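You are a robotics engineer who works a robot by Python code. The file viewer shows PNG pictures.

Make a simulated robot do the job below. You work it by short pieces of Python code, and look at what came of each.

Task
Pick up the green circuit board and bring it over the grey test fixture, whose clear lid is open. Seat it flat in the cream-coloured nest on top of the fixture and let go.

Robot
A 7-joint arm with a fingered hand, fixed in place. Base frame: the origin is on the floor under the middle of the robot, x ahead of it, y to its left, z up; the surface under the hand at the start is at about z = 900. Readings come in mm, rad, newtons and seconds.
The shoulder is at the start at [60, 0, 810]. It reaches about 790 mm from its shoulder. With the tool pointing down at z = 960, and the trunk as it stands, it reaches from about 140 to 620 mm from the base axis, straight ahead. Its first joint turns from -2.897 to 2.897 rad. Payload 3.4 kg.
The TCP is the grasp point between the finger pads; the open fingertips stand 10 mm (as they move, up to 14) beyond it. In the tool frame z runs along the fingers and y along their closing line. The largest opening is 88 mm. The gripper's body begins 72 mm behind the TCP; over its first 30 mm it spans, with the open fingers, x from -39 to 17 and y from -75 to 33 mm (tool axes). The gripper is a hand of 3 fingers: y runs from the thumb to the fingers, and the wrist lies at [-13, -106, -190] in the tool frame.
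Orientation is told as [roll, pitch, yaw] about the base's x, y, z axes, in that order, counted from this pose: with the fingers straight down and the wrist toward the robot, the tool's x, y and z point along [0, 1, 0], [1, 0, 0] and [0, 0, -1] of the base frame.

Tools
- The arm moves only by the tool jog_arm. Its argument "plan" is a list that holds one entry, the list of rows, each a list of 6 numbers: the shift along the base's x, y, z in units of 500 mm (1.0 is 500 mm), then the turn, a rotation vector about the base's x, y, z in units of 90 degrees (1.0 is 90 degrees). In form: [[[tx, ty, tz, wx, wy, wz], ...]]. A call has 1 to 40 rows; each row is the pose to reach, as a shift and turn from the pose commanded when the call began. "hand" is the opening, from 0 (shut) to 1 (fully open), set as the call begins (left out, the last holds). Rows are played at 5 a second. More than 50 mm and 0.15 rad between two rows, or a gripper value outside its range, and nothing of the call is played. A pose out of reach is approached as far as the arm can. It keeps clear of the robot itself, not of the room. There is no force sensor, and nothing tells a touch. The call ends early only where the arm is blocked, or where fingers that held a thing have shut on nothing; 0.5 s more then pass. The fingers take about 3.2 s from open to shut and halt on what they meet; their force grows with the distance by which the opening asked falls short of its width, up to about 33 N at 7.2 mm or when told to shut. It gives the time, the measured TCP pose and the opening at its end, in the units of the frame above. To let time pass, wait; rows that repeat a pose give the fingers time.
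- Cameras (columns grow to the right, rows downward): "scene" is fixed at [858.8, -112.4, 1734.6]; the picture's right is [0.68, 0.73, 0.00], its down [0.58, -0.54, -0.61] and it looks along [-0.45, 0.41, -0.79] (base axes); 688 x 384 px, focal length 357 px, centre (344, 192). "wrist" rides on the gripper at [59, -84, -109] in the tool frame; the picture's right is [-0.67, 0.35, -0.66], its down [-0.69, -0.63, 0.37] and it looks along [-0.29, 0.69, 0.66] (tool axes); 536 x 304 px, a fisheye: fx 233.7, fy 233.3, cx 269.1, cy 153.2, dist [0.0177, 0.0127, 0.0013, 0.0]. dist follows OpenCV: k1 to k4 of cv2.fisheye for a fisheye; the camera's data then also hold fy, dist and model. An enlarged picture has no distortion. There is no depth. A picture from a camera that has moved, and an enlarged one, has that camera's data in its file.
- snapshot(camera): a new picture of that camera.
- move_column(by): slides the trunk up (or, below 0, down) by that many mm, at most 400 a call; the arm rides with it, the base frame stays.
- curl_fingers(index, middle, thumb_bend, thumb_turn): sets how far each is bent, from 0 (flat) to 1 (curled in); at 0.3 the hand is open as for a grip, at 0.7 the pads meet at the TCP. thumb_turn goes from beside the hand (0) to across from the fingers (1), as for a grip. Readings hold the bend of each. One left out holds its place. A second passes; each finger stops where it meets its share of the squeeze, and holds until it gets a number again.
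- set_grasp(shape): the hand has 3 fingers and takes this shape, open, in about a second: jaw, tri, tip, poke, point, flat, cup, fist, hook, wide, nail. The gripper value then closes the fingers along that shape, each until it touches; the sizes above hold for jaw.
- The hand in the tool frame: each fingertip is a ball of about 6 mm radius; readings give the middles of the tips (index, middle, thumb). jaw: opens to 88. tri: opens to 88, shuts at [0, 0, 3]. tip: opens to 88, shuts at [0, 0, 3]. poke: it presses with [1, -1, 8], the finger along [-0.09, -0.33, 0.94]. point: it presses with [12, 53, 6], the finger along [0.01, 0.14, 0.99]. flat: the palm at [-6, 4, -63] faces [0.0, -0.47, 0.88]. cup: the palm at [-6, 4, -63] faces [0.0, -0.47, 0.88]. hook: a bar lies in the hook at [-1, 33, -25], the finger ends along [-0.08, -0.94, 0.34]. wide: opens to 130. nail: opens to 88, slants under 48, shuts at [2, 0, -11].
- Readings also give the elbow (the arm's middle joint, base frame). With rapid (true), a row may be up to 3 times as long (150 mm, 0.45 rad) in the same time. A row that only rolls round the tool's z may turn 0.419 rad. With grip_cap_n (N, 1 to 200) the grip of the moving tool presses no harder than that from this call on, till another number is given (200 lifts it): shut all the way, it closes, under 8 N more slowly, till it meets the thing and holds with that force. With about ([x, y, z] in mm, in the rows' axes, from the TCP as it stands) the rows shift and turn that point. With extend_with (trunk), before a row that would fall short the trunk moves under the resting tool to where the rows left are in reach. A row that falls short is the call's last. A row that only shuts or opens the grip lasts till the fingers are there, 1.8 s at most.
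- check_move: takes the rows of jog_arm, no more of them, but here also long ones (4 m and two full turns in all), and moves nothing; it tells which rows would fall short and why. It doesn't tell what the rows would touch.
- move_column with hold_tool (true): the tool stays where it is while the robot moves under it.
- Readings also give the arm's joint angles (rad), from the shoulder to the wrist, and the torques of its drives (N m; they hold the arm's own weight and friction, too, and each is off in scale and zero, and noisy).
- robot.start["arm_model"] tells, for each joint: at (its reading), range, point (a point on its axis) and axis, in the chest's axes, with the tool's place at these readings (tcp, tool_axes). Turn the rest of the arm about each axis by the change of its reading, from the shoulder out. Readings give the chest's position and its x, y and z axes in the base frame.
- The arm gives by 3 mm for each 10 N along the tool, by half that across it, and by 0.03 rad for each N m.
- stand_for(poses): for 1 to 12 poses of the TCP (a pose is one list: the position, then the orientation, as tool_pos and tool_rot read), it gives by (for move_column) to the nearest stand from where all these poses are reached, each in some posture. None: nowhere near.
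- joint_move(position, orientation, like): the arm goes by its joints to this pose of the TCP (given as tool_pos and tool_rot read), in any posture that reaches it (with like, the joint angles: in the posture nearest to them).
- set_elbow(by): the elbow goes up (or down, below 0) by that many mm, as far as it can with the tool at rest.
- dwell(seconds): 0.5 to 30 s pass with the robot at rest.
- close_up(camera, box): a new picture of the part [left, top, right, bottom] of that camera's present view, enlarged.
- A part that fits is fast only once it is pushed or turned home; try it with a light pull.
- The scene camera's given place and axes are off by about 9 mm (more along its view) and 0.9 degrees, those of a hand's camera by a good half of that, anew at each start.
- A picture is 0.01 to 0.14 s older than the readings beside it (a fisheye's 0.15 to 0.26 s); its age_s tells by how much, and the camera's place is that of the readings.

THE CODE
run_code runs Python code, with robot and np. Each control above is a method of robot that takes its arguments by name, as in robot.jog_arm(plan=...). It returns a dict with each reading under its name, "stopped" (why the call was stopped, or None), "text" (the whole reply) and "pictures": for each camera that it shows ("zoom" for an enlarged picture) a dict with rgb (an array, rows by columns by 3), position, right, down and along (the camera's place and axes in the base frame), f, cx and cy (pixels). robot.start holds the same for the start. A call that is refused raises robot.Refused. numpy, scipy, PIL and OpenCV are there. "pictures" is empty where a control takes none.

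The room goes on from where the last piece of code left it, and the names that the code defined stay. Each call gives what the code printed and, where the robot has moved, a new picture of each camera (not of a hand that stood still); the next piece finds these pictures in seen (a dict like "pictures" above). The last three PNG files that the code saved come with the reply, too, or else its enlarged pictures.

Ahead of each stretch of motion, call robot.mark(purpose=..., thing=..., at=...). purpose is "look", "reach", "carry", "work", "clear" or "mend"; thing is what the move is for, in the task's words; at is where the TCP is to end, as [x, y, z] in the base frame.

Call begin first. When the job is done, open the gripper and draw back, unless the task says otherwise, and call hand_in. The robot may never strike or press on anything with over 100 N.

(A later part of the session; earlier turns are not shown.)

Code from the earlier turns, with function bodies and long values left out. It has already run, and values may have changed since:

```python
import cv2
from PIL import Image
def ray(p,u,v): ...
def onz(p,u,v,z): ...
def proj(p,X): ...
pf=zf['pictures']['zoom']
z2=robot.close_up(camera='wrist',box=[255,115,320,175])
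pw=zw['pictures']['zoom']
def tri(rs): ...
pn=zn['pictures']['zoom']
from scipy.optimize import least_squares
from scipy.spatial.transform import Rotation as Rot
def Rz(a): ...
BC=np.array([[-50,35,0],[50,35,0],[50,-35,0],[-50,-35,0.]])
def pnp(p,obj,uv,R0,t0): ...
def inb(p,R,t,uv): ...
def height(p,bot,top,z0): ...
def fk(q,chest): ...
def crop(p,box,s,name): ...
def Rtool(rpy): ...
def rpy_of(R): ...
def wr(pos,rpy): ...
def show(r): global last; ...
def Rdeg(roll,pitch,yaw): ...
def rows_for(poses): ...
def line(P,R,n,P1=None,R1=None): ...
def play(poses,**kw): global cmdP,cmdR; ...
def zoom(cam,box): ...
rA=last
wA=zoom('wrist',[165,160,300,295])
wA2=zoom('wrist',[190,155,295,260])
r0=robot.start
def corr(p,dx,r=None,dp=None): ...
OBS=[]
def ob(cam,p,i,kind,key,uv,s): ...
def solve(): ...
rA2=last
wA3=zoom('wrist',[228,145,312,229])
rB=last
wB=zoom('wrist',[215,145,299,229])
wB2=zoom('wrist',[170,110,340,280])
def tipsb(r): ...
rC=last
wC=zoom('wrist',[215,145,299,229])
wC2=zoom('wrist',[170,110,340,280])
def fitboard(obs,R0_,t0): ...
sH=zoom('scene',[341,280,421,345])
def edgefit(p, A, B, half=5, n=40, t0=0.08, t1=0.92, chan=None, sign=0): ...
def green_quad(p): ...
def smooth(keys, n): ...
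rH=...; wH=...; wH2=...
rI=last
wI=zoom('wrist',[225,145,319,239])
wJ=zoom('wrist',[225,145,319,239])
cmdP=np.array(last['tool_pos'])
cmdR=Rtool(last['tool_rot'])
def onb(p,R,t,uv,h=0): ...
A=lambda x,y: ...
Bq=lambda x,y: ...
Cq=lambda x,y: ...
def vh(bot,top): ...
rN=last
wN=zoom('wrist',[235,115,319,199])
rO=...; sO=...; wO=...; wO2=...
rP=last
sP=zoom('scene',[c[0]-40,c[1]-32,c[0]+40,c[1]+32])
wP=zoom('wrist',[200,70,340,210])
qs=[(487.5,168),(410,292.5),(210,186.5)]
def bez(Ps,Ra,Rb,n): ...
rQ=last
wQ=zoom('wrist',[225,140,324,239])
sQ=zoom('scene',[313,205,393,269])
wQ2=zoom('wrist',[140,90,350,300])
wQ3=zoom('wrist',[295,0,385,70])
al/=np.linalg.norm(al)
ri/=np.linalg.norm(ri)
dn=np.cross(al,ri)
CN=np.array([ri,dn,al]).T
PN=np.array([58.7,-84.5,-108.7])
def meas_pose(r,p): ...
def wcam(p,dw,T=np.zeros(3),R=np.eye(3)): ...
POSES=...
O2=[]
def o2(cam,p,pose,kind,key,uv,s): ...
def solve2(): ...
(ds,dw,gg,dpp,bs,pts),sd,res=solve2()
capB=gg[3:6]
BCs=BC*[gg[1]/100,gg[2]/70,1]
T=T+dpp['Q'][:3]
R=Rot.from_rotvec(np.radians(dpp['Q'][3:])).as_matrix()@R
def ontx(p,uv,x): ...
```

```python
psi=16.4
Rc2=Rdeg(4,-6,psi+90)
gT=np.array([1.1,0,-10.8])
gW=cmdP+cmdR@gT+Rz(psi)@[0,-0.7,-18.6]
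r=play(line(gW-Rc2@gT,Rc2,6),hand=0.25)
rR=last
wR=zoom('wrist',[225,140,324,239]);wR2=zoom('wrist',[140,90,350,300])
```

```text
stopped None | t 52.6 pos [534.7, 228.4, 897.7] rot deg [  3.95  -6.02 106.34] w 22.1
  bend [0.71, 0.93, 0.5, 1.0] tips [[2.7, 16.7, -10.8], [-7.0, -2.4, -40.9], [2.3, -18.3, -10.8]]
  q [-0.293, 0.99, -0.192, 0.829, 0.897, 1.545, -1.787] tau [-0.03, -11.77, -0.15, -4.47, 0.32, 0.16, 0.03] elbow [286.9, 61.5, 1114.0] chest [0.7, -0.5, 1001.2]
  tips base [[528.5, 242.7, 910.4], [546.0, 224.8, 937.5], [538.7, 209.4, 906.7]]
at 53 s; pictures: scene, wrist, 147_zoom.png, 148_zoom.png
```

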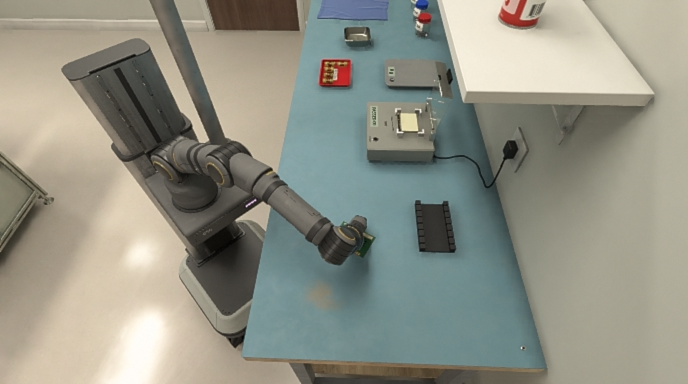

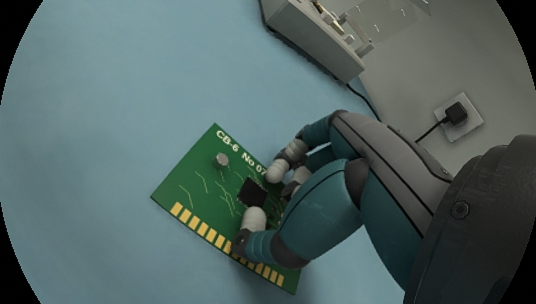

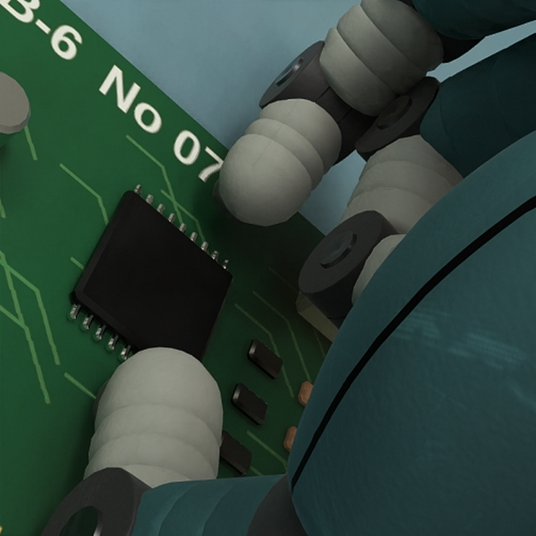

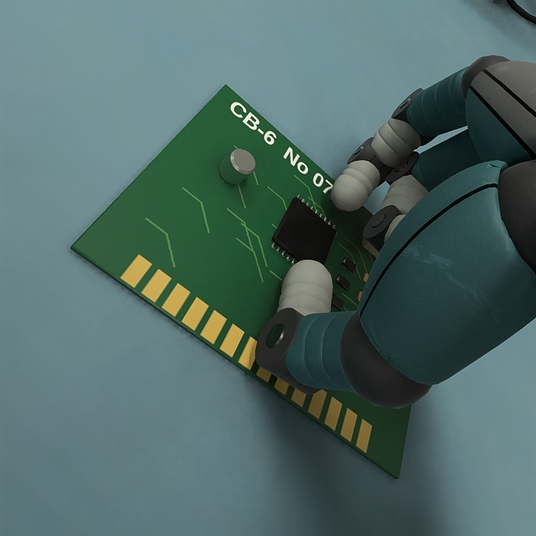

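```python
def board_in_tool(p,Rb,tb,edges=((0,3),(3,2),(0,1)),capuv=None,verbose=True):
    # refine the board pose (tool frame) from hand-picked start using top-face edges
    q=wcam(p,dw)
    return q
def bt(p,pix,r,R0_=None):
    q=wcam(p,dw);M=np.vstack([BCs,capB])
    def f(x):
        R=Rot.from_rotvec(x[:3]).as_matrix()@np.diag([-1,1,-1.])
        return np.concatenate([proj(q,R@M[k]+x[3:])-np.array(uv) for k,uv in pix.items()])
    s=least_squares(f,np.r_[0,0,0,0,-7,-3.]);R=Rot.from_rotvec(s.x[:3]).as_matrix()@np.diag([-1,1,-1.]);t=s.x[3:]
    T,Rt=meas_pose(r,p)
    print('board in tool',np.degrees(s.x[:3]),t,'res',s.fun)
    print('board in base',Rot.from_matrix(Rt@R).as_euler('xyz',degrees=True),T+Rt@t)
    print('tips in board',[(R.T@(np.array(f)-t)).round(1).tolist() for f in r['fingertips']])
    return R,t
RtR,ttR=bt(wR2,{0:(225.5,84.5),3:(71.5,246.5),2:(400,477),4:(242,161)},rR)
```

```text
board in tool [ 5.14 -5.01  0.18] [ 2.04 -7.49 -3.11] res [-0.1   0.18 -0.42 -0.07 -0.01 -0.21  0.65  0.17]
board in base [ 0.86 -1.03 16.36] [534.23 219.72 900.82]
tips in board [[0.0, 23.4, 9.9], [12.3, 1.8, 37.2], [0.4, -11.5, 6.7]]
at 53 s; pictures: none, as the robot has not moved
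```

```python
Rc3=Rdeg(3.5,-2.5,psi+90)
gT=np.array([2.3,-18.3,-4])
gW=cmdP+cmdR@gT+Rz(psi)@[0,0.8,-1.2]
r=play(line(gW-Rc3@gT,Rc3,2))
r=play([(cmdP,cmdR)],hand=0.0,grip_cap_n=6)
rS=last
wS=zoom('wrist',[225,140,324,239]);wS2=zoom('wrist',[140,90,350,300])
```

```text
stopped None | t 53.4 pos [534.3, 227.2, 896.6] rot deg [  3.67  -2.46 106.4 ] w 22.3
  bend [0.71, 0.93, 0.5, 1.0] tips [[2.7, 16.7, -10.8], [-7.0, -2.4, -40.9], [0.9, -18.1, -13.0]]
  q [-0.326, 0.974, -0.215, 0.843, 0.859, 1.52, -1.773] tau [-0.89, -10.99, -0.35, -3.3, 0.17, 0.02, 0.06] elbow [284.4, 63.6, 1119.8] chest [0.5, -0.7, 1001.2]
  tips base [[527.8, 242.2, 908.3], [544.7, 225.9, 936.8], [539.5, 209.3, 908.8]]
stopped None | t 54.8 pos [534.2, 227.6, 896.4] rot deg [  3.55  -2.41 106.34] w 13.7
  bend [0.73, 0.97, 0.5, 1.0] tips [[1.6, 12.9, -10.2], [-6.6, -2.8, -45.1], [1.7, -14.9, -12.7]]
  q [-0.326, 0.974, -0.215, 0.843, 0.859, 1.518, -1.773] tau [0.01, -10.9, -0.47, -3.8, 0.11, 0.09, 0.03] elbow [284.4, 63.6, 1119.8] chest [0.6, -0.6, 1001.2]
  tips base [[529.8, 239.3, 907.2], [544.5, 225.8, 940.8], [537.7, 212.5, 908.5]]
at 55 s; pictures: scene, wrist, 152_zoom.png, 153_zoom.png
```

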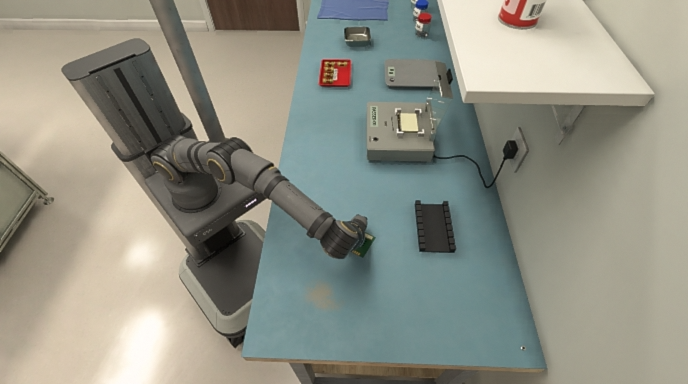

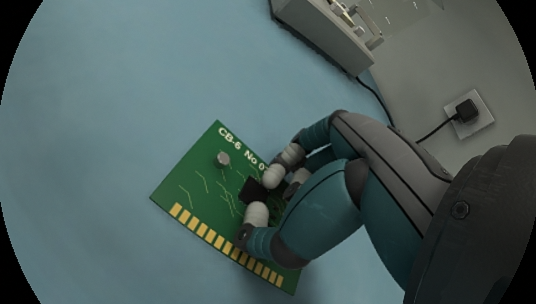

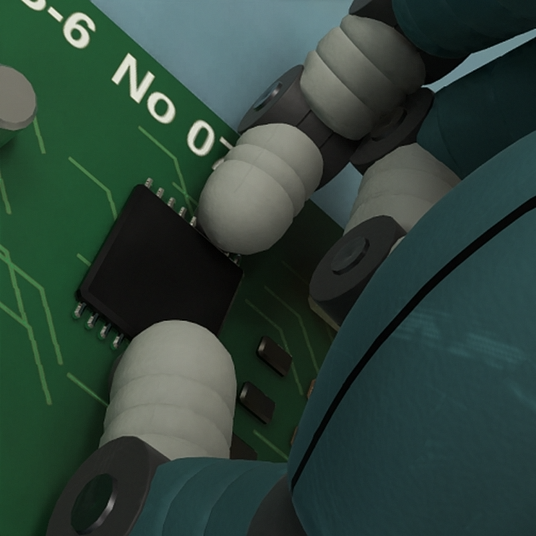

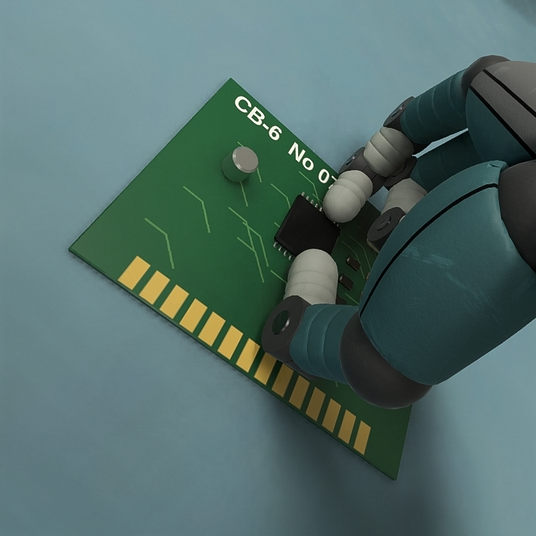

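```python
RtS,ttS=bt(wS2,{0:(231,77.5),3:(69,249),2:(397.5,479),4:(245.5,159.5)},rS)
robot.mark(purpose='carry',thing='green circuit board',at=[386,609,967])
r=play([(cmdP+[0,0,4],cmdR),(cmdP+[0,0,10],cmdR)])
rT=last
wT=zoom('wrist',[225,140,324,239]);wT2=zoom('wrist',[140,90,350,300])
```

```text
board in tool [ 1.22 -4.59 -0.06] [ 2.21 -7.95 -5.05] res [-0.    0.06 -0.06  0.01 -0.01 -0.03  0.09 -0.03]
board in base [ 1.22 -0.98 16.49] [533.74 219.19 901.5 ]
tips in board [[1.1, 20.7, 5.5], [12.0, 4.3, 39.3], [1.1, -7.1, 7.4]]
stopped None | t 55.7 pos [533.5, 229.2, 904.9] rot deg [  3.67  -2.52 106.4 ] w 12.5
  bend [0.73, 1.0, 0.5, 1.0] tips [[2.4, 10.6, -9.2], [-8.1, -2.0, -50.0], [2.0, -14.6, -11.7]]
  q [-0.326, 0.967, -0.211, 0.827, 0.855, 1.532, -1.756] tau [0.17, -12.97, -0.17, -5.12, 0.51, 0.26, 0.11] elbow [283.8, 68.9, 1121.1] chest [0.8, -0.4, 1001.2]
  tips base [[528.9, 238.5, 914.7], [545.5, 228.4, 954.1], [536.6, 214.4, 916.1]]
at 56 s; pictures: scene, wrist, 156_zoom.png, 157_zoom.png
```

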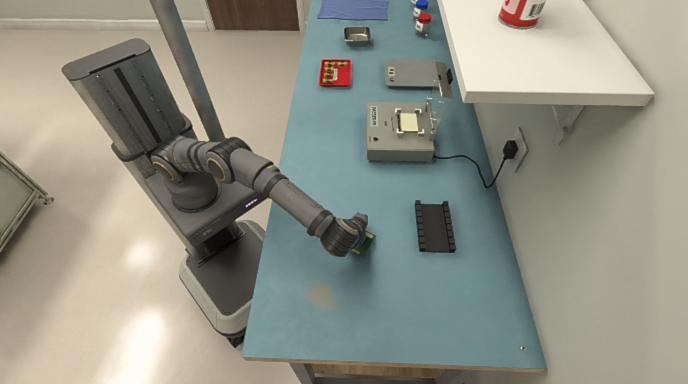

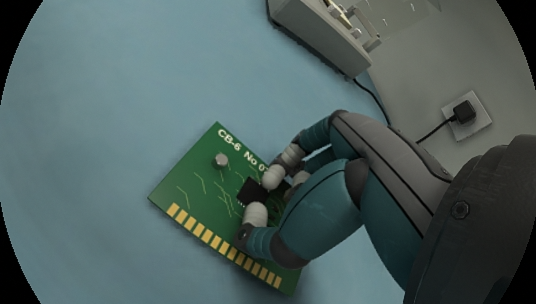

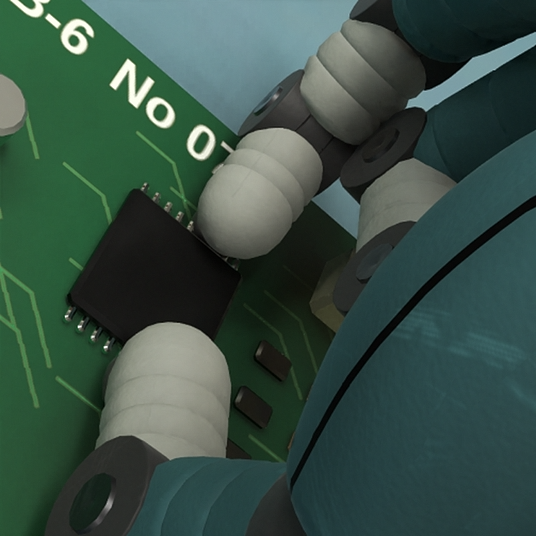

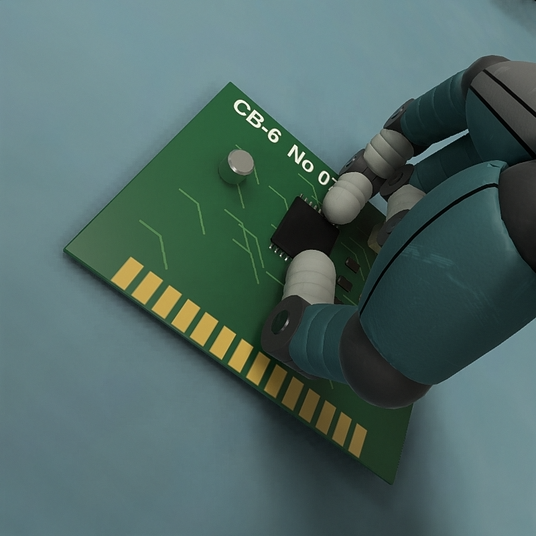

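```python
RtT,ttT=bt(wT2,{0:(230,82),3:(64,247.5),2:(393.5,482.5),4:(240.5,161)},rT)
r=robot.dwell(seconds=3);show(r)
rU=last
wU=zoom('wrist',[225,140,324,239]);wU2=zoom('wrist',[140,90,350,300])
def track(p0,p1,pts_):
    g0=cv2.cvtColor(np.asarray(p0['rgb']).astype(np.uint8),cv2.COLOR_RGB2GRAY);g1=cv2.cvtColor(np.asarray(p1['rgb']).astype(np.uint8),cv2.COLOR_RGB2GRAY)
    a=np.array(pts_,np.float32).reshape(-1,1,2);b,st,er=cv2.calcOpticalFlowPyrLK(g0,g1,a,None,winSize=(21,21),maxLevel=3)
    return (b-a)[:,0]
print(track(wT2,wU2,[(243,108),(125,272),(240,161),(355,440),(200,320)]))
```

```text
board in tool [-0.11 -7.53  1.36] [ 2.47 -8.04 -3.65] res [ 0.02 -0.02 -0.07 -0.05  0.02 -0.04  0.04  0.13]
board in base [ 2.65 -3.8  14.85] [533.28 220.56 908.2 ]
tips in board [[0.4, 18.7, 5.5], [16.4, 6.4, 44.6], [1.7, -6.5, 7.9]]
stopped None | t 58.7 pos [533.2, 228.0, 906.0] rot deg [  3.61  -2.58 106.4 ] w 12.5
  bend [0.73, 1.0, 0.5, 1.0] tips [[2.4, 10.6, -9.2], [-8.1, -2.0, -50.0], [2.0, -14.6, -11.7]]
  q [-0.325, 0.967, -0.211, 0.826, 0.855, 1.534, -1.756] tau [-0.1, -13.11, -0.22, -4.82, 0.47, 0.16, 0.05] elbow [283.6, 68.4, 1119.0] chest [0.8, -0.4, 1001.2]
  tips base [[528.6, 237.2, 915.8], [545.2, 227.1, 955.3], [536.3, 213.1, 917.1]]
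[[ 0.07  0.03]
 [-0.55  0.01]
 [-0.14  0.07]
 [-0.42  0.14]
 [-0.43 -0.18]]
at 59 s; pictures: scene, wrist, 160_zoom.png, 161_zoom.png
```

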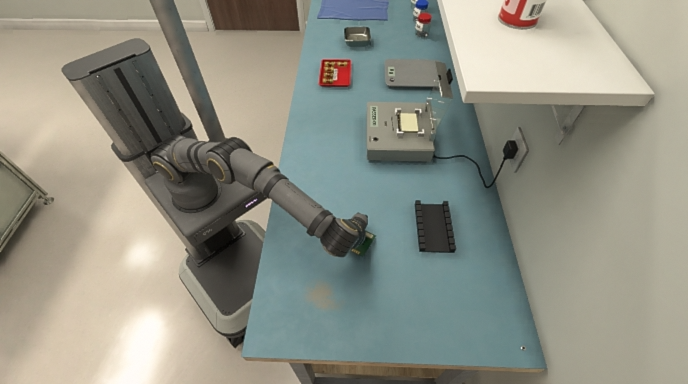

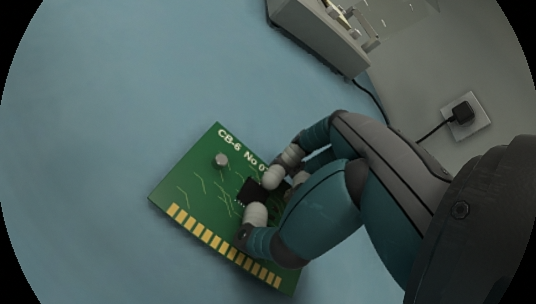

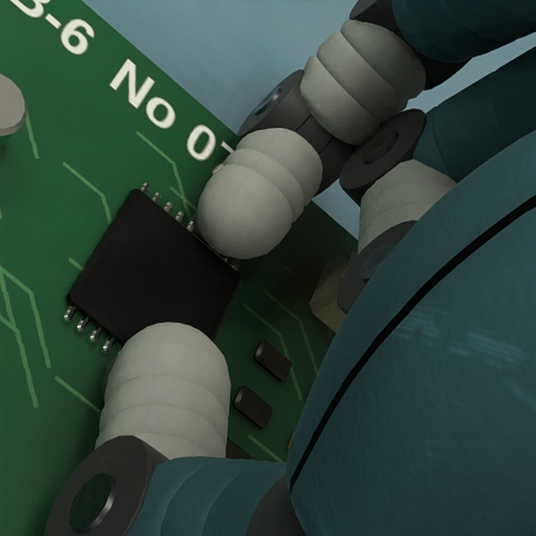

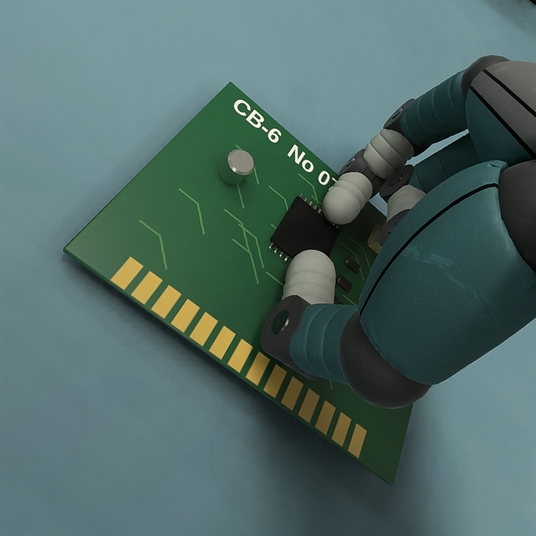

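```python
TQ,RQ=meas_pose(rQ,wQ2);wq=wcam(wQ3,dw,TQ+dpp['Q'][:3],Rot.from_rotvec(np.radians(dpp['Q'][3:])).as_matrix()@RQ)
Nc=np.array([380.0,603.8,969.6]);Npsi=-44.7
for n,a,b in [('pin1',(477,210),(452,144)),('pin2',(402,77),(438,57)),('pin2b',(402,77),(487,71)),('post',(412,314),(458,204)),('postfar',(320,123),(437,68))]:
    X,e=tri([ray(wq,*a),ray(corr(pf,ds),*b)]);print(n,Rz(Npsi).T@(X-Nc),e[0])
r=robot.move_column(by=114);show(r)
print(r['trunk travel left (down, up)'])
rV=last
wV2=zoom('wrist',[140,90,350,300])
print(track(wT2,wV2,[(243,108),(125,272),(240,161),(355,440),(200,320)]))
```

```text
pin1 [44.38 50.95 54.39] 0.08576250517652016
pin2 [-47.59  50.69  54.69] 0.2858880178651307
pin2b [-56.25  74.86  48.68] 17.015543803075484
post [66.11 56.25 23.03] 3.493927395260114
postfar [-74.28  57.88  23.76] 0.6020401108885629
stopped None | t 60.7 pos [533.0, 229.4, 1018.2] rot deg [  3.61  -2.58 106.34] w 12.5
  bend [0.73, 1.0, 0.5, 1.0] tips [[1.3, 11.4, -10.3], [-8.1, -2.0, -50.0], [2.4, -15.4, -11.8]]
  q [-0.344, 0.976, -0.257, 0.82, 0.892, 1.546, -1.765] tau [0.06, -12.88, -0.26, -4.51, 0.43, 0.12, 0.02] elbow [283.0, 70.7, 1233.9] chest [1.4, 1.4, 1115.3]
  tips base [[529.3, 239.7, 1029.1], [545.0, 228.5, 1067.5], [535.9, 213.7, 1029.4]]
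[-587.0, 3.0]
[[  -1.73    1.98]
 [  15.51  -16.14]
 [   0.27   -0.46]
 [  86.56 -149.78]
 [   2.94   -1.47]]
at 61 s; pictures: scene, wrist, 164_zoom.png
```

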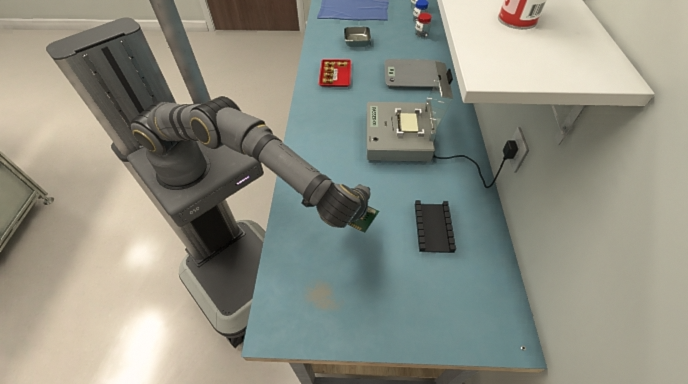

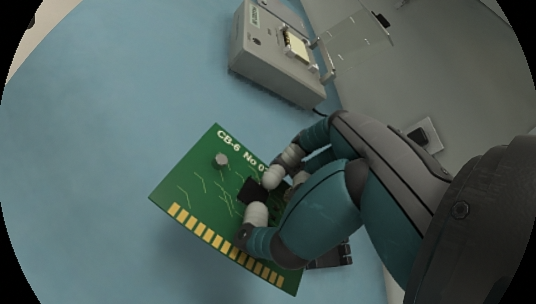

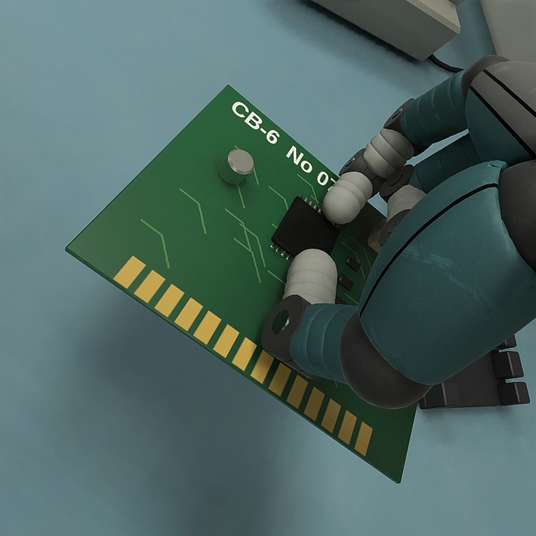

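```python
RtV,ttV=bt(wV2,{0:(227.5,84.5),3:(66,246),2:(401,481.5),4:(240.8,160.5)},rV)
cmdP=cmdP+[0,0,114];print(cmdP)
def tool_for(Rb,tb,Rt,tt):
    R=Rb@Rt.T;return tb-R@tt,R
def Rboard(roll,pitch,yaw): return Rot.from_euler('xyz',[roll,pitch,yaw],degrees=True).as_matrix()
for tilt in (1,2,3,4,5):
  for h in (0,22):
    P,R=tool_for(Rboard(tilt+0.8,-0.8,Npsi),Nc+[0,0,1.6+h],RtV,ttV)
    c=robot.check_move(plan=[rows_for(line(P,R,20))])
    print(tilt,h,P,np.degrees(rpy_of(R)),np.linalg.norm(wr(P,rpy_of(R))-[60.5,0,1115.3]).round(1),c['text'][:160].split('\n')[0])
wV3=zoom('wrist',[268,15,328,75])
```

```text
board in tool [ 2.77 -7.76  1.19] [ 2.46 -7.95 -4.18] res [ 0.01  0.03 -0.12 -0.03  0.01 -0.07  0.13  0.08]
board in base [-0.23 -4.1  15.17] [ 533.4   221.29 1022.75]
tips in board [[1.6, 19.1, 6.9], [16.6, 4.1, 44.2], [1.2, -7.8, 7.2]]
[ 532.12  229.04 1018.59]
1 0 [387.12 608.45 967.41] [ 6.9  -4.63 46.37] 565.5 every row is in reach
1 22 [387.12 608.45 989.41] [ 6.9  -4.63 46.37] 567.1 every row is in reach
2 0 [387.16 608.5  967.55] [ 6.88 -5.62 46.39] 562.5 every row is in reach
2 22 [387.16 608.5  989.55] [ 6.88 -5.62 46.39] 564.0 every row is in reach
3 0 [387.21 608.55 967.7 ] [ 6.86 -6.62 46.4 ] 559.5 every row is in reach
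3 22 [387.21 608.55 989.7 ] [ 6.86 -6.62 46.4 ] 561.0 every row is in reach
4 0 [387.25 608.59 967.85] [ 6.84 -7.62 46.42] 556.6 every row is in reach
4 22 [387.25 608.59 989.85] [ 6.84 -7.62 46.42] 558.0 every row is in reach
5 0 [387.29 608.63 967.99] [ 6.82 -8.62 46.44] 553.7 every row is in reach
5 22 [387.29 608.63 989.99] [ 6.82 -8.62 46.44] 555.0 every row is in reach
at 61 s; pictures: scene, wrist, 176_zoom.png
```

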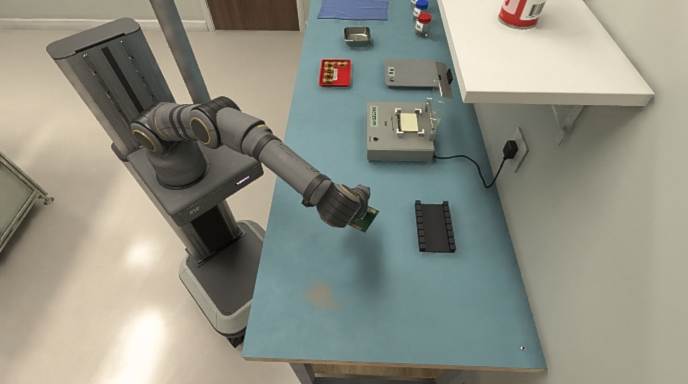

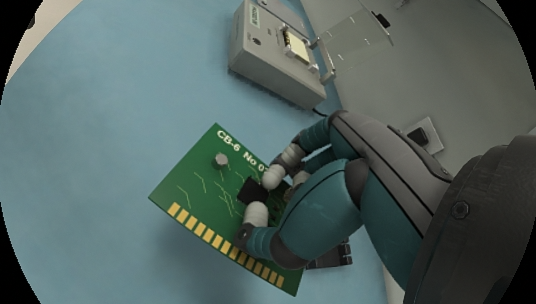

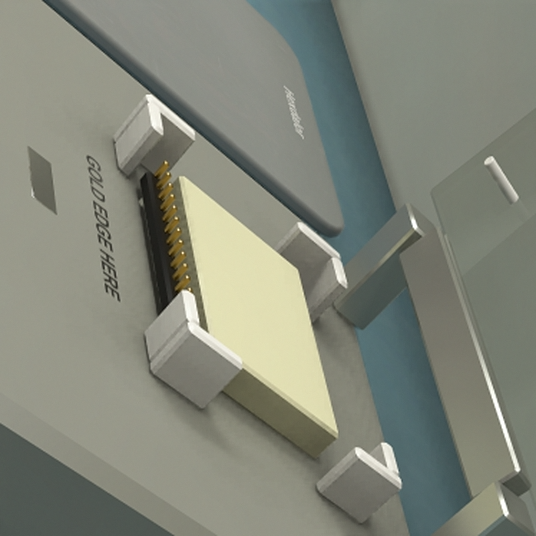

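```python
wV=zoom('wrist',[225,140,324,239])
print(track(wU,wV,[(198,205),(240,258),(262,108),(165,323),(105,400),(92,497),(140,190),(70,300),(240,270),(145,186),(110,343)]))
a=np.asarray(wU['rgb'])[120:400,60:300];b=np.asarray(wV['rgb'])[120:400,60:300]
im=np.hstack([a,b]).astype(float);im=(255*(im/255)**0.6).astype(np.uint8)
Image.fromarray(im).resize((1440,840),Image.BICUBIC).save('a.png')
```

```text
[[-0.59  0.51]
 [ 0.57 -0.88]
 [ 0.48 -0.75]
 [ 2.98 -2.44]
 [ 3.49 -4.04]
 [ 2.28 -2.6 ]
 [-0.8   0.2 ]
 [ 3.08 -1.84]
 [ 0.45 -1.57]
 [-0.94  0.18]
 [ 3.76 -2.51]]
at 61 s; pictures: a.png
```

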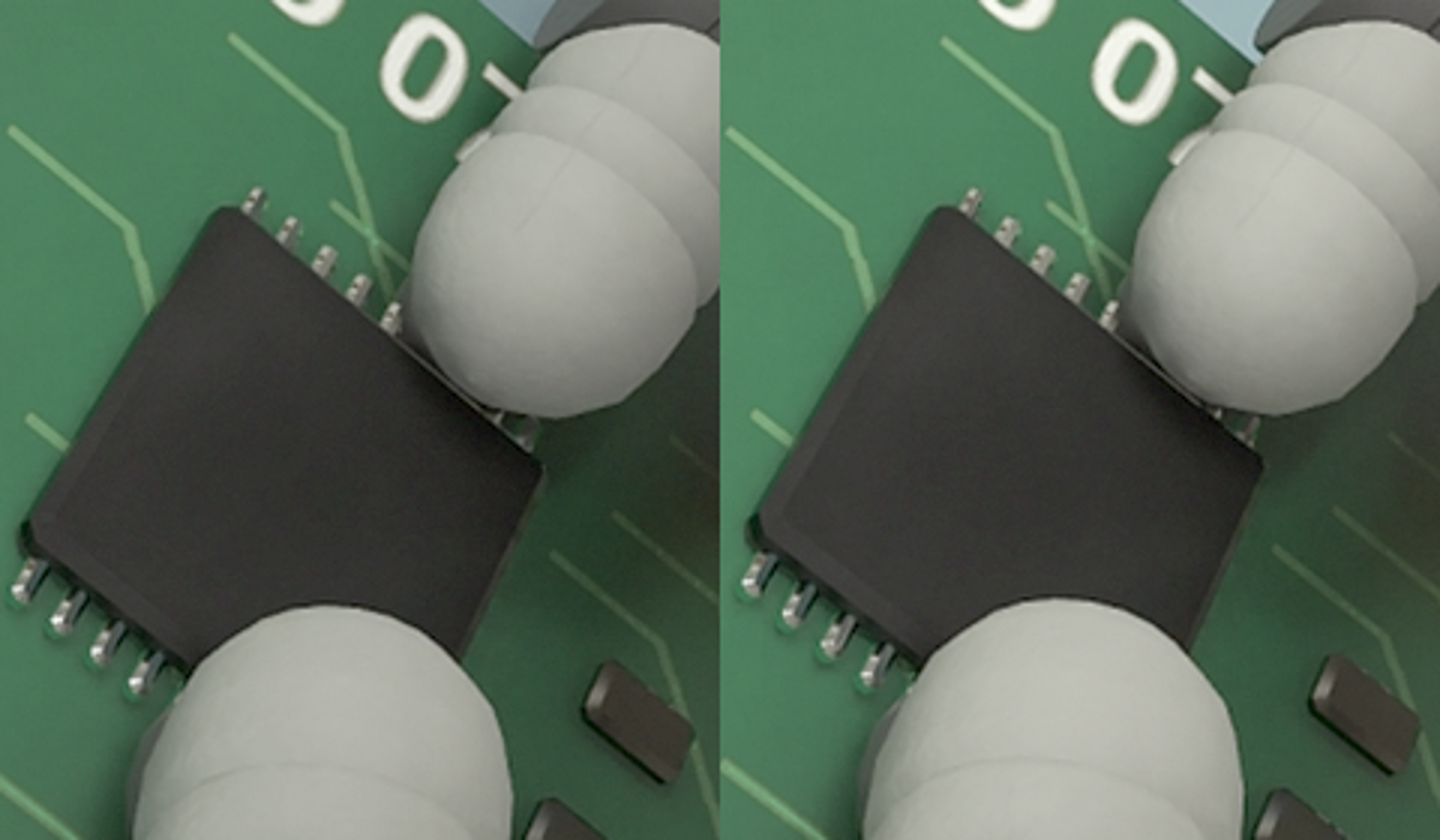

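```python
P,R=tool_for(Rboard(1.8,-0.8,Npsi),Nc+[0,0,1.6+20],RtV,ttV)
robot.mark(purpose='carry',thing='green circuit board',at=[float(P[0]),float(P[1]),float(P[2]-20)])
ps_=bez([cmdP,(cmdP+P)/2+[-25,10,16],P],cmdR,R,28)
c=robot.check_move(plan=[rows_for(ps_)]);print(c['text'])
if 'every row is in reach' in c['text']:
    r=play(ps_)
    rW=last
    wW2=zoom('wrist',[140,90,350,300]);wW=zoom('wrist',[110,84,330,304]);sW=zoom('scene',[378,97,438,143])
```

```text
every row is in reach
fingertips at the last pose, as now bent (base frame): [[395.0, 617.0, 999.0], [394.0, 595.0, 1037.0], [377.0, 597.0, 999.0]]
stopped None | t 66.7 pos [386.2, 608.1, 988.3] rot deg [ 7.05 -4.53 46.47] w 12.5
  bend [0.73, 1.0, 0.5, 1.0] tips [[1.3, 11.4, -10.3], [-8.1, -2.0, -50.0], [0.2, -14.4, -11.3]]
  q [-1.269, 1.229, -0.682, 0.581, 0.686, 0.716, 0.117] tau [0.34, -13.77, -2.04, -4.74, 0.03, -0.4, 0.08] elbow [157.1, 236.4, 1177.9] chest [-0.6, 2.4, 1113.1]
  tips base [[393.4, 615.8, 999.5], [392.5, 594.1, 1036.6], [376.6, 596.2, 998.4]]
at 67 s; pictures: scene, wrist, 181_zoom.png, 182_zoom.png, 183_zoom.png
```

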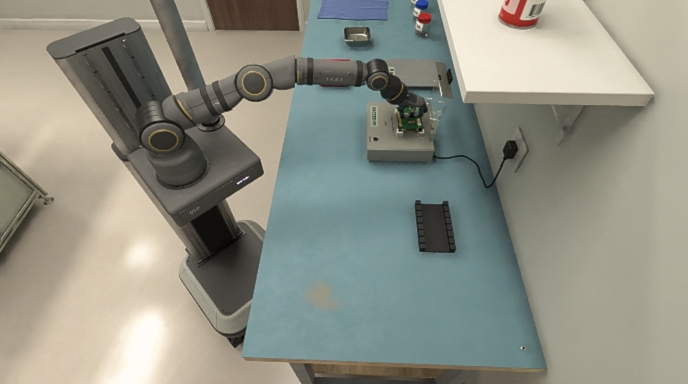

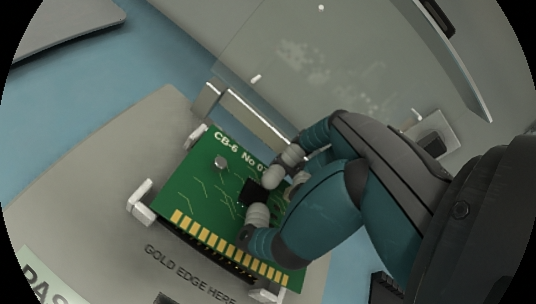

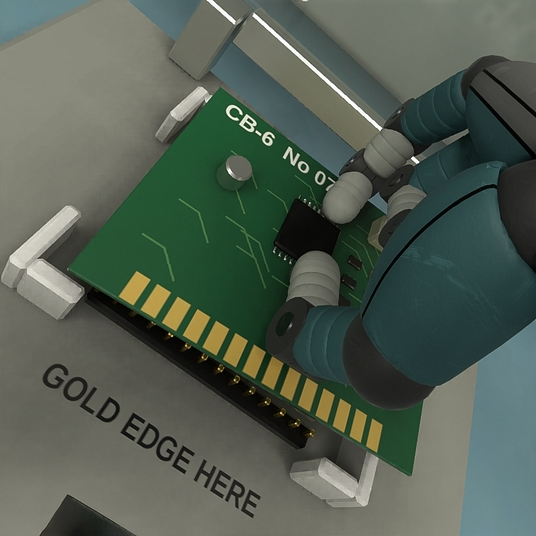

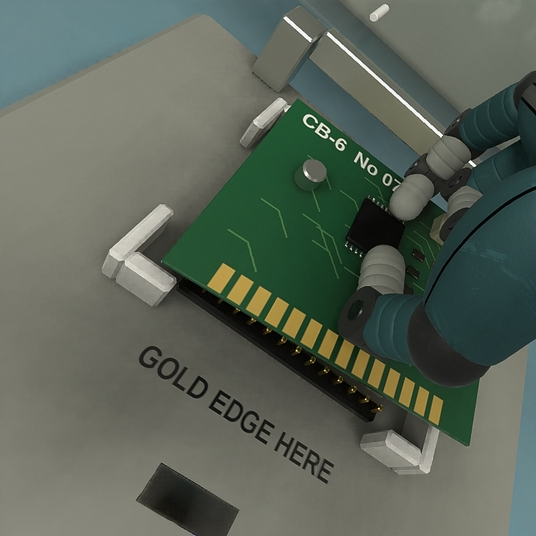

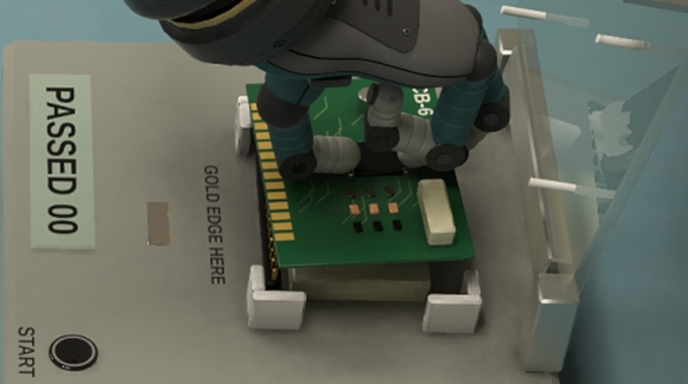

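```python
RtW,ttW=bt(wW2,{0:(219.5,87),3:(67.5,269.5),2:(412.5,473.5),4:(238.5,168)},rW)
g3=zoom('wrist',[118,172,178,232]);g0=zoom('wrist',[172,108,228,164]);g2=zoom('wrist',[243,243,304,304])
sW2=zoom('scene',[385,103,437,143])
def grid(p,name,s=2,box=None,gam=1.0,step=20):
    im=np.asarray(p['rgb']).astype(float);im=(255*(im/255)**gam).astype(np.uint8)
    box=box or (0,0,im.shape[1],im.shape[0])
    im=cv2.resize(im[box[1]:box[3],box[0]:box[2]],None,fx=s,fy=s,interpolation=cv2.INTER_CUBIC)
    Image.fromarray(im).save(name)
grid(g3,'a.png',gam=1.5);grid(g0,'b.png',gam=1.5);grid(g2,'c.png',gam=1.5)
```

```text
board in tool [ 1.9  -7.91 -2.81] [ 1.33 -8.04 -4.31] res [ 0.01  0.16  0.09  0.15 -0.07  0.07 -0.05 -0.41]
board in base [  2.82  -1.11 -40.73] [380.46 603.14 992.07]
tips in board [[1.8, 19.2, 6.5], [15.9, 3.9, 44.1], [1.7, -6.7, 6.6]]
at 67 s; pictures: a.png, b.png, c.png
```

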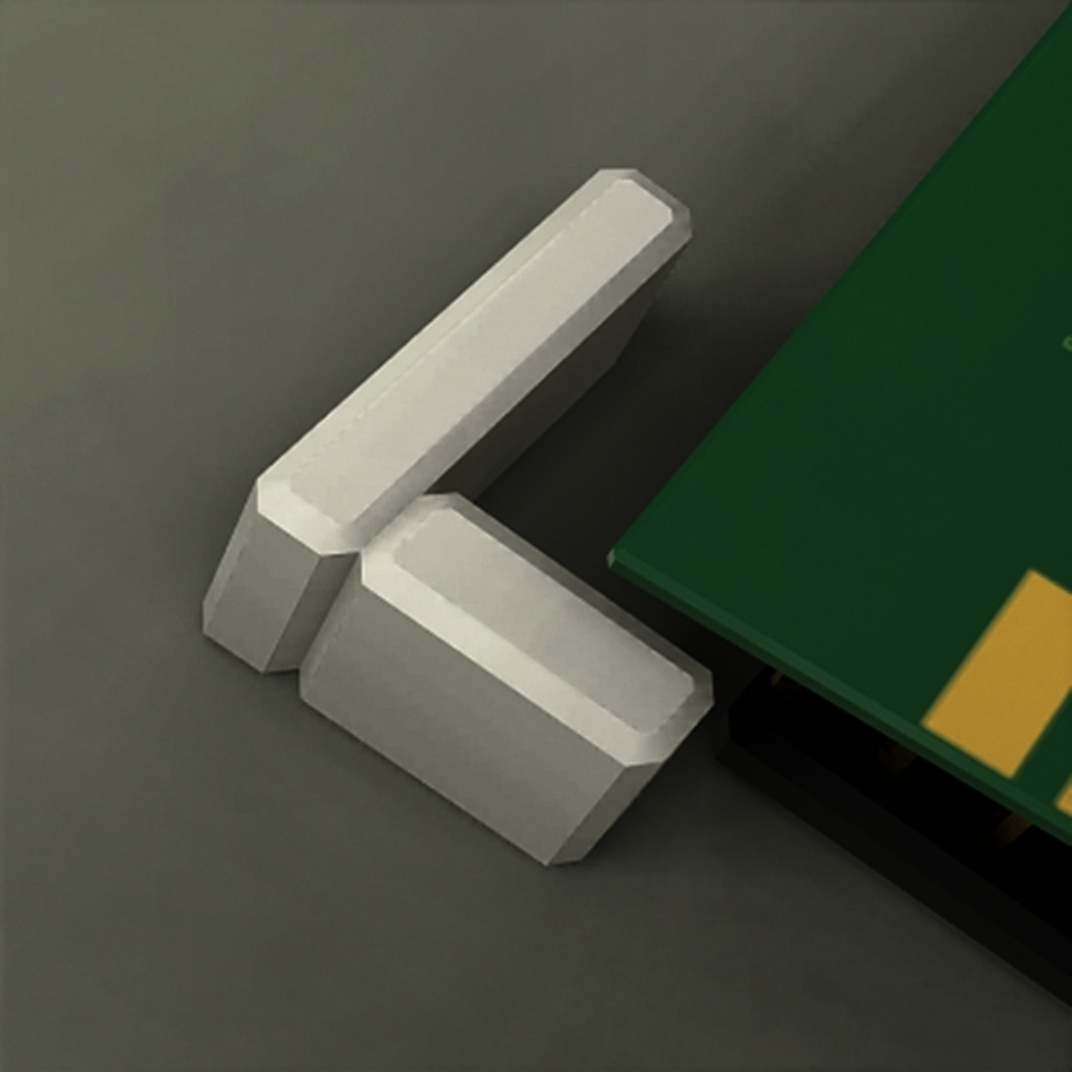

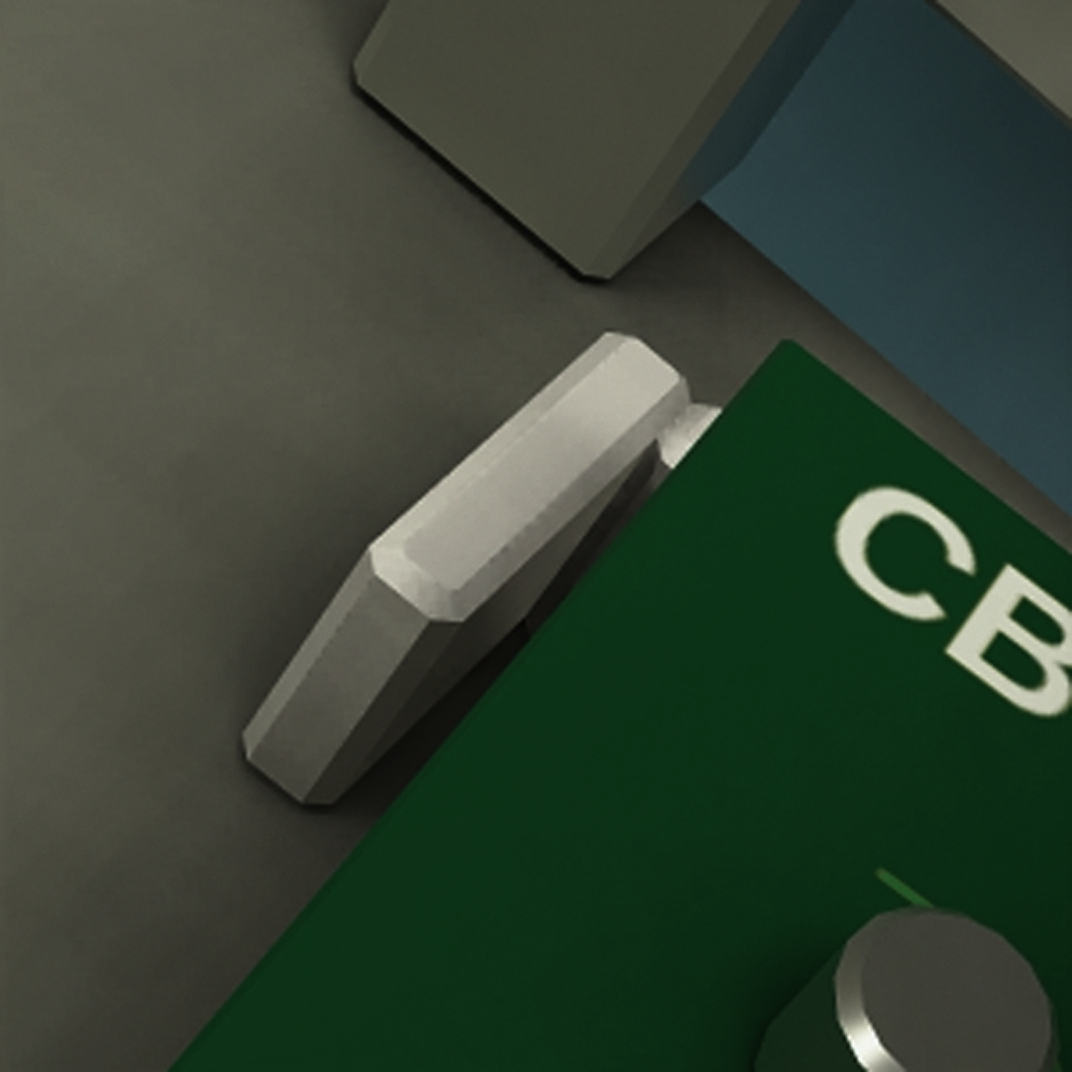

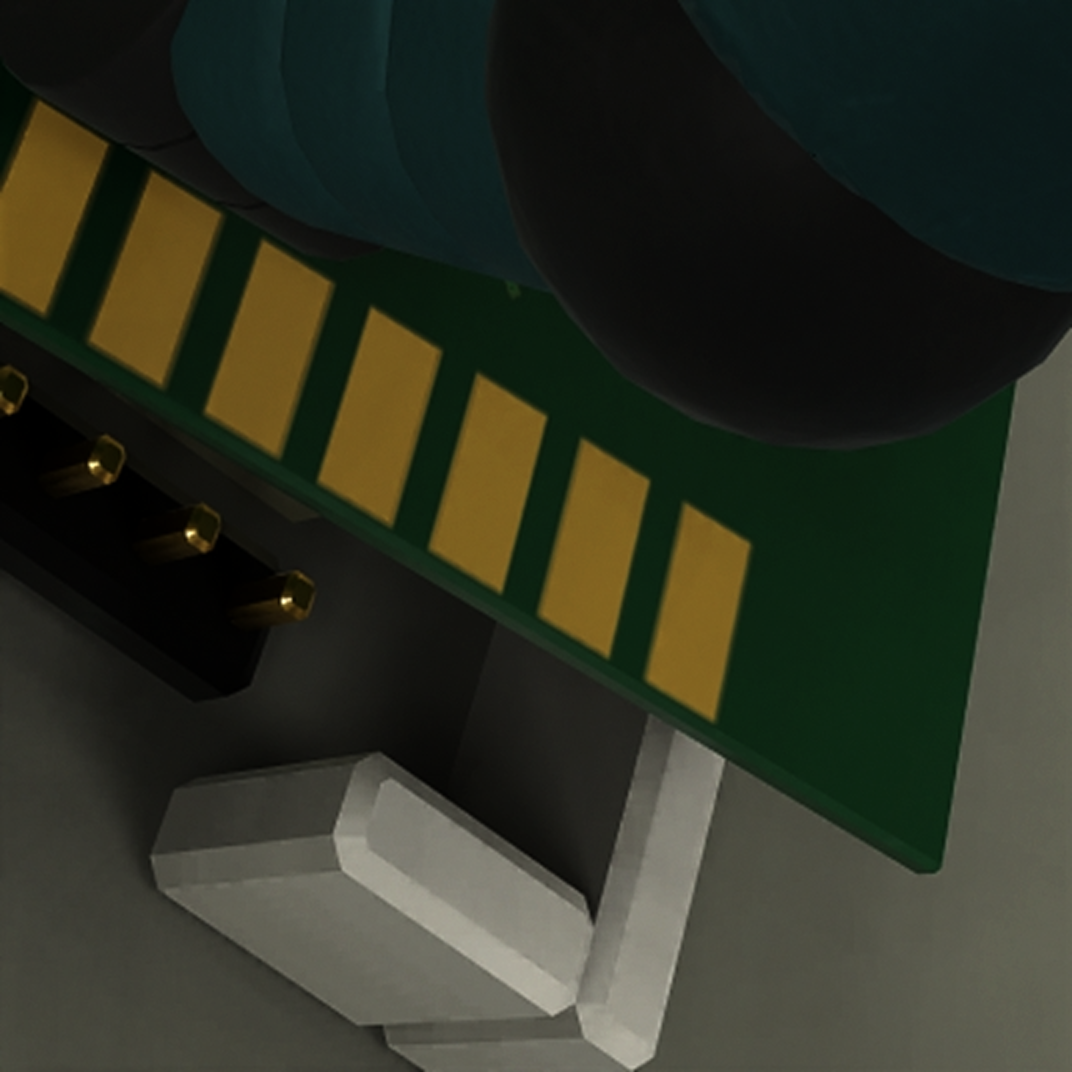

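```python
h2=lambda x,y:(x/2-.25,y/2-.25);h3=lambda x,y:(170+x/3-.33,30+y/3-.33)
# feature: (plate, su, sv, end) end 0 inner, 1 outer
def nestpt(k,m):
    pl,su,sv,e=k
    return np.array([su*m[0],sv*m[2+e],0.]) if pl=='A' else np.array([su*m[4+e],sv*m[1],0.])
NS=[(('A',-1,-1,1),(75,80)),(('A',-1,-1,0),(237,82)),(('B',-1,-1,1),(92,98)),(('B',-1,-1,0),(97,170)),
(('A',-1,1,0),(645,91)),(('A',-1,1,1),(805,94)),(('B',-1,1,1),(798,112)),(('B',-1,1,0),(806,182)),
(('A',1,-1,1),(124,753)),(('A',1,-1,0),(297,757)),(('B',1,-1,0),(132,655)),(('B',1,-1,1),(139,735)),
(('A',1,1,0),(730,766)),(('A',1,1,1),(902,769)),(('B',1,1,0),(872,670)),(('B',1,1,1),(880,748))]
NW=[(g3,('A',-1,-1,0),h2(651,196)),(g3,('A',-1,-1,1),h2(311,510)),(g3,('B',-1,-1,1),h2(414,528)),(g3,('B',-1,-1,0),h2(673,712)),
(g0,('A',-1,1,0),h2(424,575)),(g0,('A',-1,1,1),h2(651,356)),(g2,('B',1,-1,0),h2(373,814)),(g2,('B',1,-1,1),h2(586,952)),(g2,('A',1,-1,1),h2(637,1024))]
BW=[(g3,3,h2(610,553)),(g0,0,h2(787,335)),(g2,2,h2(941,868)),(wW2,4,(238.5,168))]
BS=[(sW,2,(277.5,261)),(sW,1,(476,257)),(sW,3,(245,84))]
def joint(r,NW,BW,BS,Rb0,tb0):
    T,R=meas_pose(r,BW[0][0]);M=np.vstack([BCs,capB])
    def un(x):
        return x[:3],x[3],x[4:10],T+x[10:13],Rot.from_rotvec(np.radians(x[13:16])).as_matrix()@R,x[16:19],Rboard(*x[19:22])
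    def f(x):
        n,ny,m,T1,R1,tb,Rb=un(x);res=[]
        for k,uv in NS: res+=list((proj(corr(pn,ds),n+Rz(ny)@nestpt(k,m))-h3(*uv))/0.8)
        for p,k,uv in NW: res+=list((proj(wcam(p,dw,T1,R1),n+Rz(ny)@nestpt(k,m))-uv)/(p['f']/900))
        for p,k,uv in BW: res+=list((proj(wcam(p,dw,T1,R1),tb+Rb@M[k])-uv)/(p['f']/900))
        for p,k,uv in BS: res+=list((proj(corr(p,ds),tb+Rb@M[k])-uv)/1.0)
        res+=list(x[10:13]/2)+list(x[13:16]/0.3)
        return np.array(res)
    s=least_squares(f,np.r_[380,604,976,Npsi,54.5,39.5,22,40,38,52,np.zeros(6),tb0,Rb0])
    n,ny,m,T1,R1,tb,Rb=un(s.x)
    print('nest',n,ny,m,'dpose',s.x[10:16],'maxres',np.sort(abs(s.fun))[-4:])
    rel=Rz(ny).T@(tb-n);Rrel=Rz(ny).T@Rb
    print('board rel. guide tops',rel,Rot.from_matrix(Rrel).as_euler('xyz',degrees=True))
    print('corners',[(rel+Rrel@c).round(1).tolist() for c in BCs])
    return n,ny,m,T1,R1,tb,Rb
J=joint(rW,NW,BW,BS,[2,-1,-41],[380,603,992])
n,ny=J[:2]
for uv in [(243,100),(392,102),(413,266),(257,264)]:
    print([ (Rz(ny).T@(onz(corr(pn,ds),*uv,n[2]-d)-n)).round(1) for d in (5,6,7,8)])
```

```text
nest [377.72 607.49 972.84] -44.849012414226316 [53.83 38.78 22.72 40.15 38.98 50.73] dpose [-1.91  0.14 -3.31 -0.04 -0.02 -0.09] maxres [2.3  2.54 3.79 5.37]
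board rel. guide tops [ 3.39 -2.64 16.21] [ 2.09 -0.86  3.83]
corners [[-48.8, 28.7, 16.7], [50.9, 35.4, 18.2], [55.6, -34.0, 15.7], [-44.1, -40.6, 14.2]]
[array([-37.8, -24.9,  -5. ]), array([-38.9, -24.7,  -6. ]), array([-40.1, -24.6,  -7. ]), array([-41.3, -24.4,  -8. ])]
[array([-38.1,  24.3,  -5. ]), array([-39.3,  24.5,  -6. ]), array([-40.5,  24.8,  -7. ]), array([-41.6,  25. ,  -8. ])]
[array([39.8, 24.5, -5. ]), array([38.7, 24.8, -6. ]), array([37.6, 25. , -7. ]), array([36.6, 25.3, -8. ])]
[array([ 40.3, -24.8,  -5. ]), array([ 39.2, -24.7,  -6. ]), array([ 38.2, -24.5,  -7. ]), array([ 37.1, -24.3,  -8. ])]
at 67 s; pictures: none, as the robot has not moved
```

```python
n,ny,m,T1,R1,tb,Rb=J;M=np.vstack([BCs,capB])
for k,uv in NS: print(k,proj(corr(pn,ds),n+Rz(ny)@nestpt(k,m))-h3(*uv))
for p,k,uv in NW: print(k,(proj(wcam(p,dw,T1,R1),n+Rz(ny)@nestpt(k,m))-uv),p['f'])
for p,k,uv in BW: print('bw',k,(proj(wcam(p,dw,T1,R1),tb+Rb@M[k])-uv))
for p,k,uv in BS: print('bs',k,(proj(corr(p,ds),tb+Rb@M[k])-uv))
def overlay(p,q,polys,name,s=2,box=None):
    im=np.asarray(p['rgb']).astype(np.uint8);box=box or (0,0,im.shape[1],im.shape[0])
    im=cv2.resize(im[box[1]:box[3],box[0]:box[2]],None,fx=s,fy=s,interpolation=cv2.INTER_CUBIC).copy()
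    for X in polys:
        uv=(proj(q,X)-box[:2]+.5)*s-.5;cv2.circle(im,(int(round(uv[0])),int(round(uv[1]))),2,(255,0,0),-1)
    Image.fromarray(im).save(name)
overlay(sW2,corr(sW2,ds),[tb+Rb@c for c in BCs]+[n+Rz(ny)@nestpt(k,m) for k,_ in NS],'a.png',3,(170,20,510,340))
```

```text
('A', -1, -1, 1) [ 1.31 -0.92]
('A', -1, -1, 0) [-0.19 -0.63]
('B', -1, -1, 1) [ 0.22 -0.7 ]
('B', -1, -1, 0) [ 0.28 -1.2 ]
('A', -1, 1, 0) [ 0.86 -1.15]
('A', -1, 1, 1) [ 0.2  -1.19]
('B', -1, 1, 1) [-0.77 -1.1 ]
('B', -1, 1, 0) [-0.25 -0.86]
('A', 1, -1, 1) [1.35 0.73]
('A', 1, -1, 0) [-0.67  0.51]
('B', 1, -1, 0) [0.64 0.71]
('B', 1, -1, 1) [ 0.21 -0.07]
('A', 1, 1, 0) [0.28 0.44]
('A', 1, 1, 1) [-1.21  0.57]
('B', 1, 1, 0) [-0.05  0.59]
('B', 1, 1, 1) [0.8  0.57]
('A', -1, -1, 0) [ 1.47 -0.58] 1457.4
('A', -1, -1, 1) [0.9 0.9] 1457.4
('B', -1, -1, 1) [-0.41  2.64] 1457.4
('B', -1, -1, 0) [0.77 1.45] 1457.4
('A', -1, 1, 0) [-2.12 -0.14] 1999.5
('A', -1, 1, 1) [ 2.56 -0.45] 1999.5
('B', 1, -1, 0) [ 0.68 -2.71] 1542.9
('B', 1, -1, 1) [-1.29  0.93] 1542.9
('A', 1, -1, 1) [-4.35  2.08] 1542.9
bw 3 [-0.78 -1.66]
bw 0 [-2.01  1.79]
bw 2 [ 2.94 -0.36]
bw 4 [ 0.22 -1.22]
bs 2 [-0.52  5.37]
bs 1 [-3.79 -1.12]
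bs 3 [-0.8   1.59]
at 67 s; pictures: a.png
```

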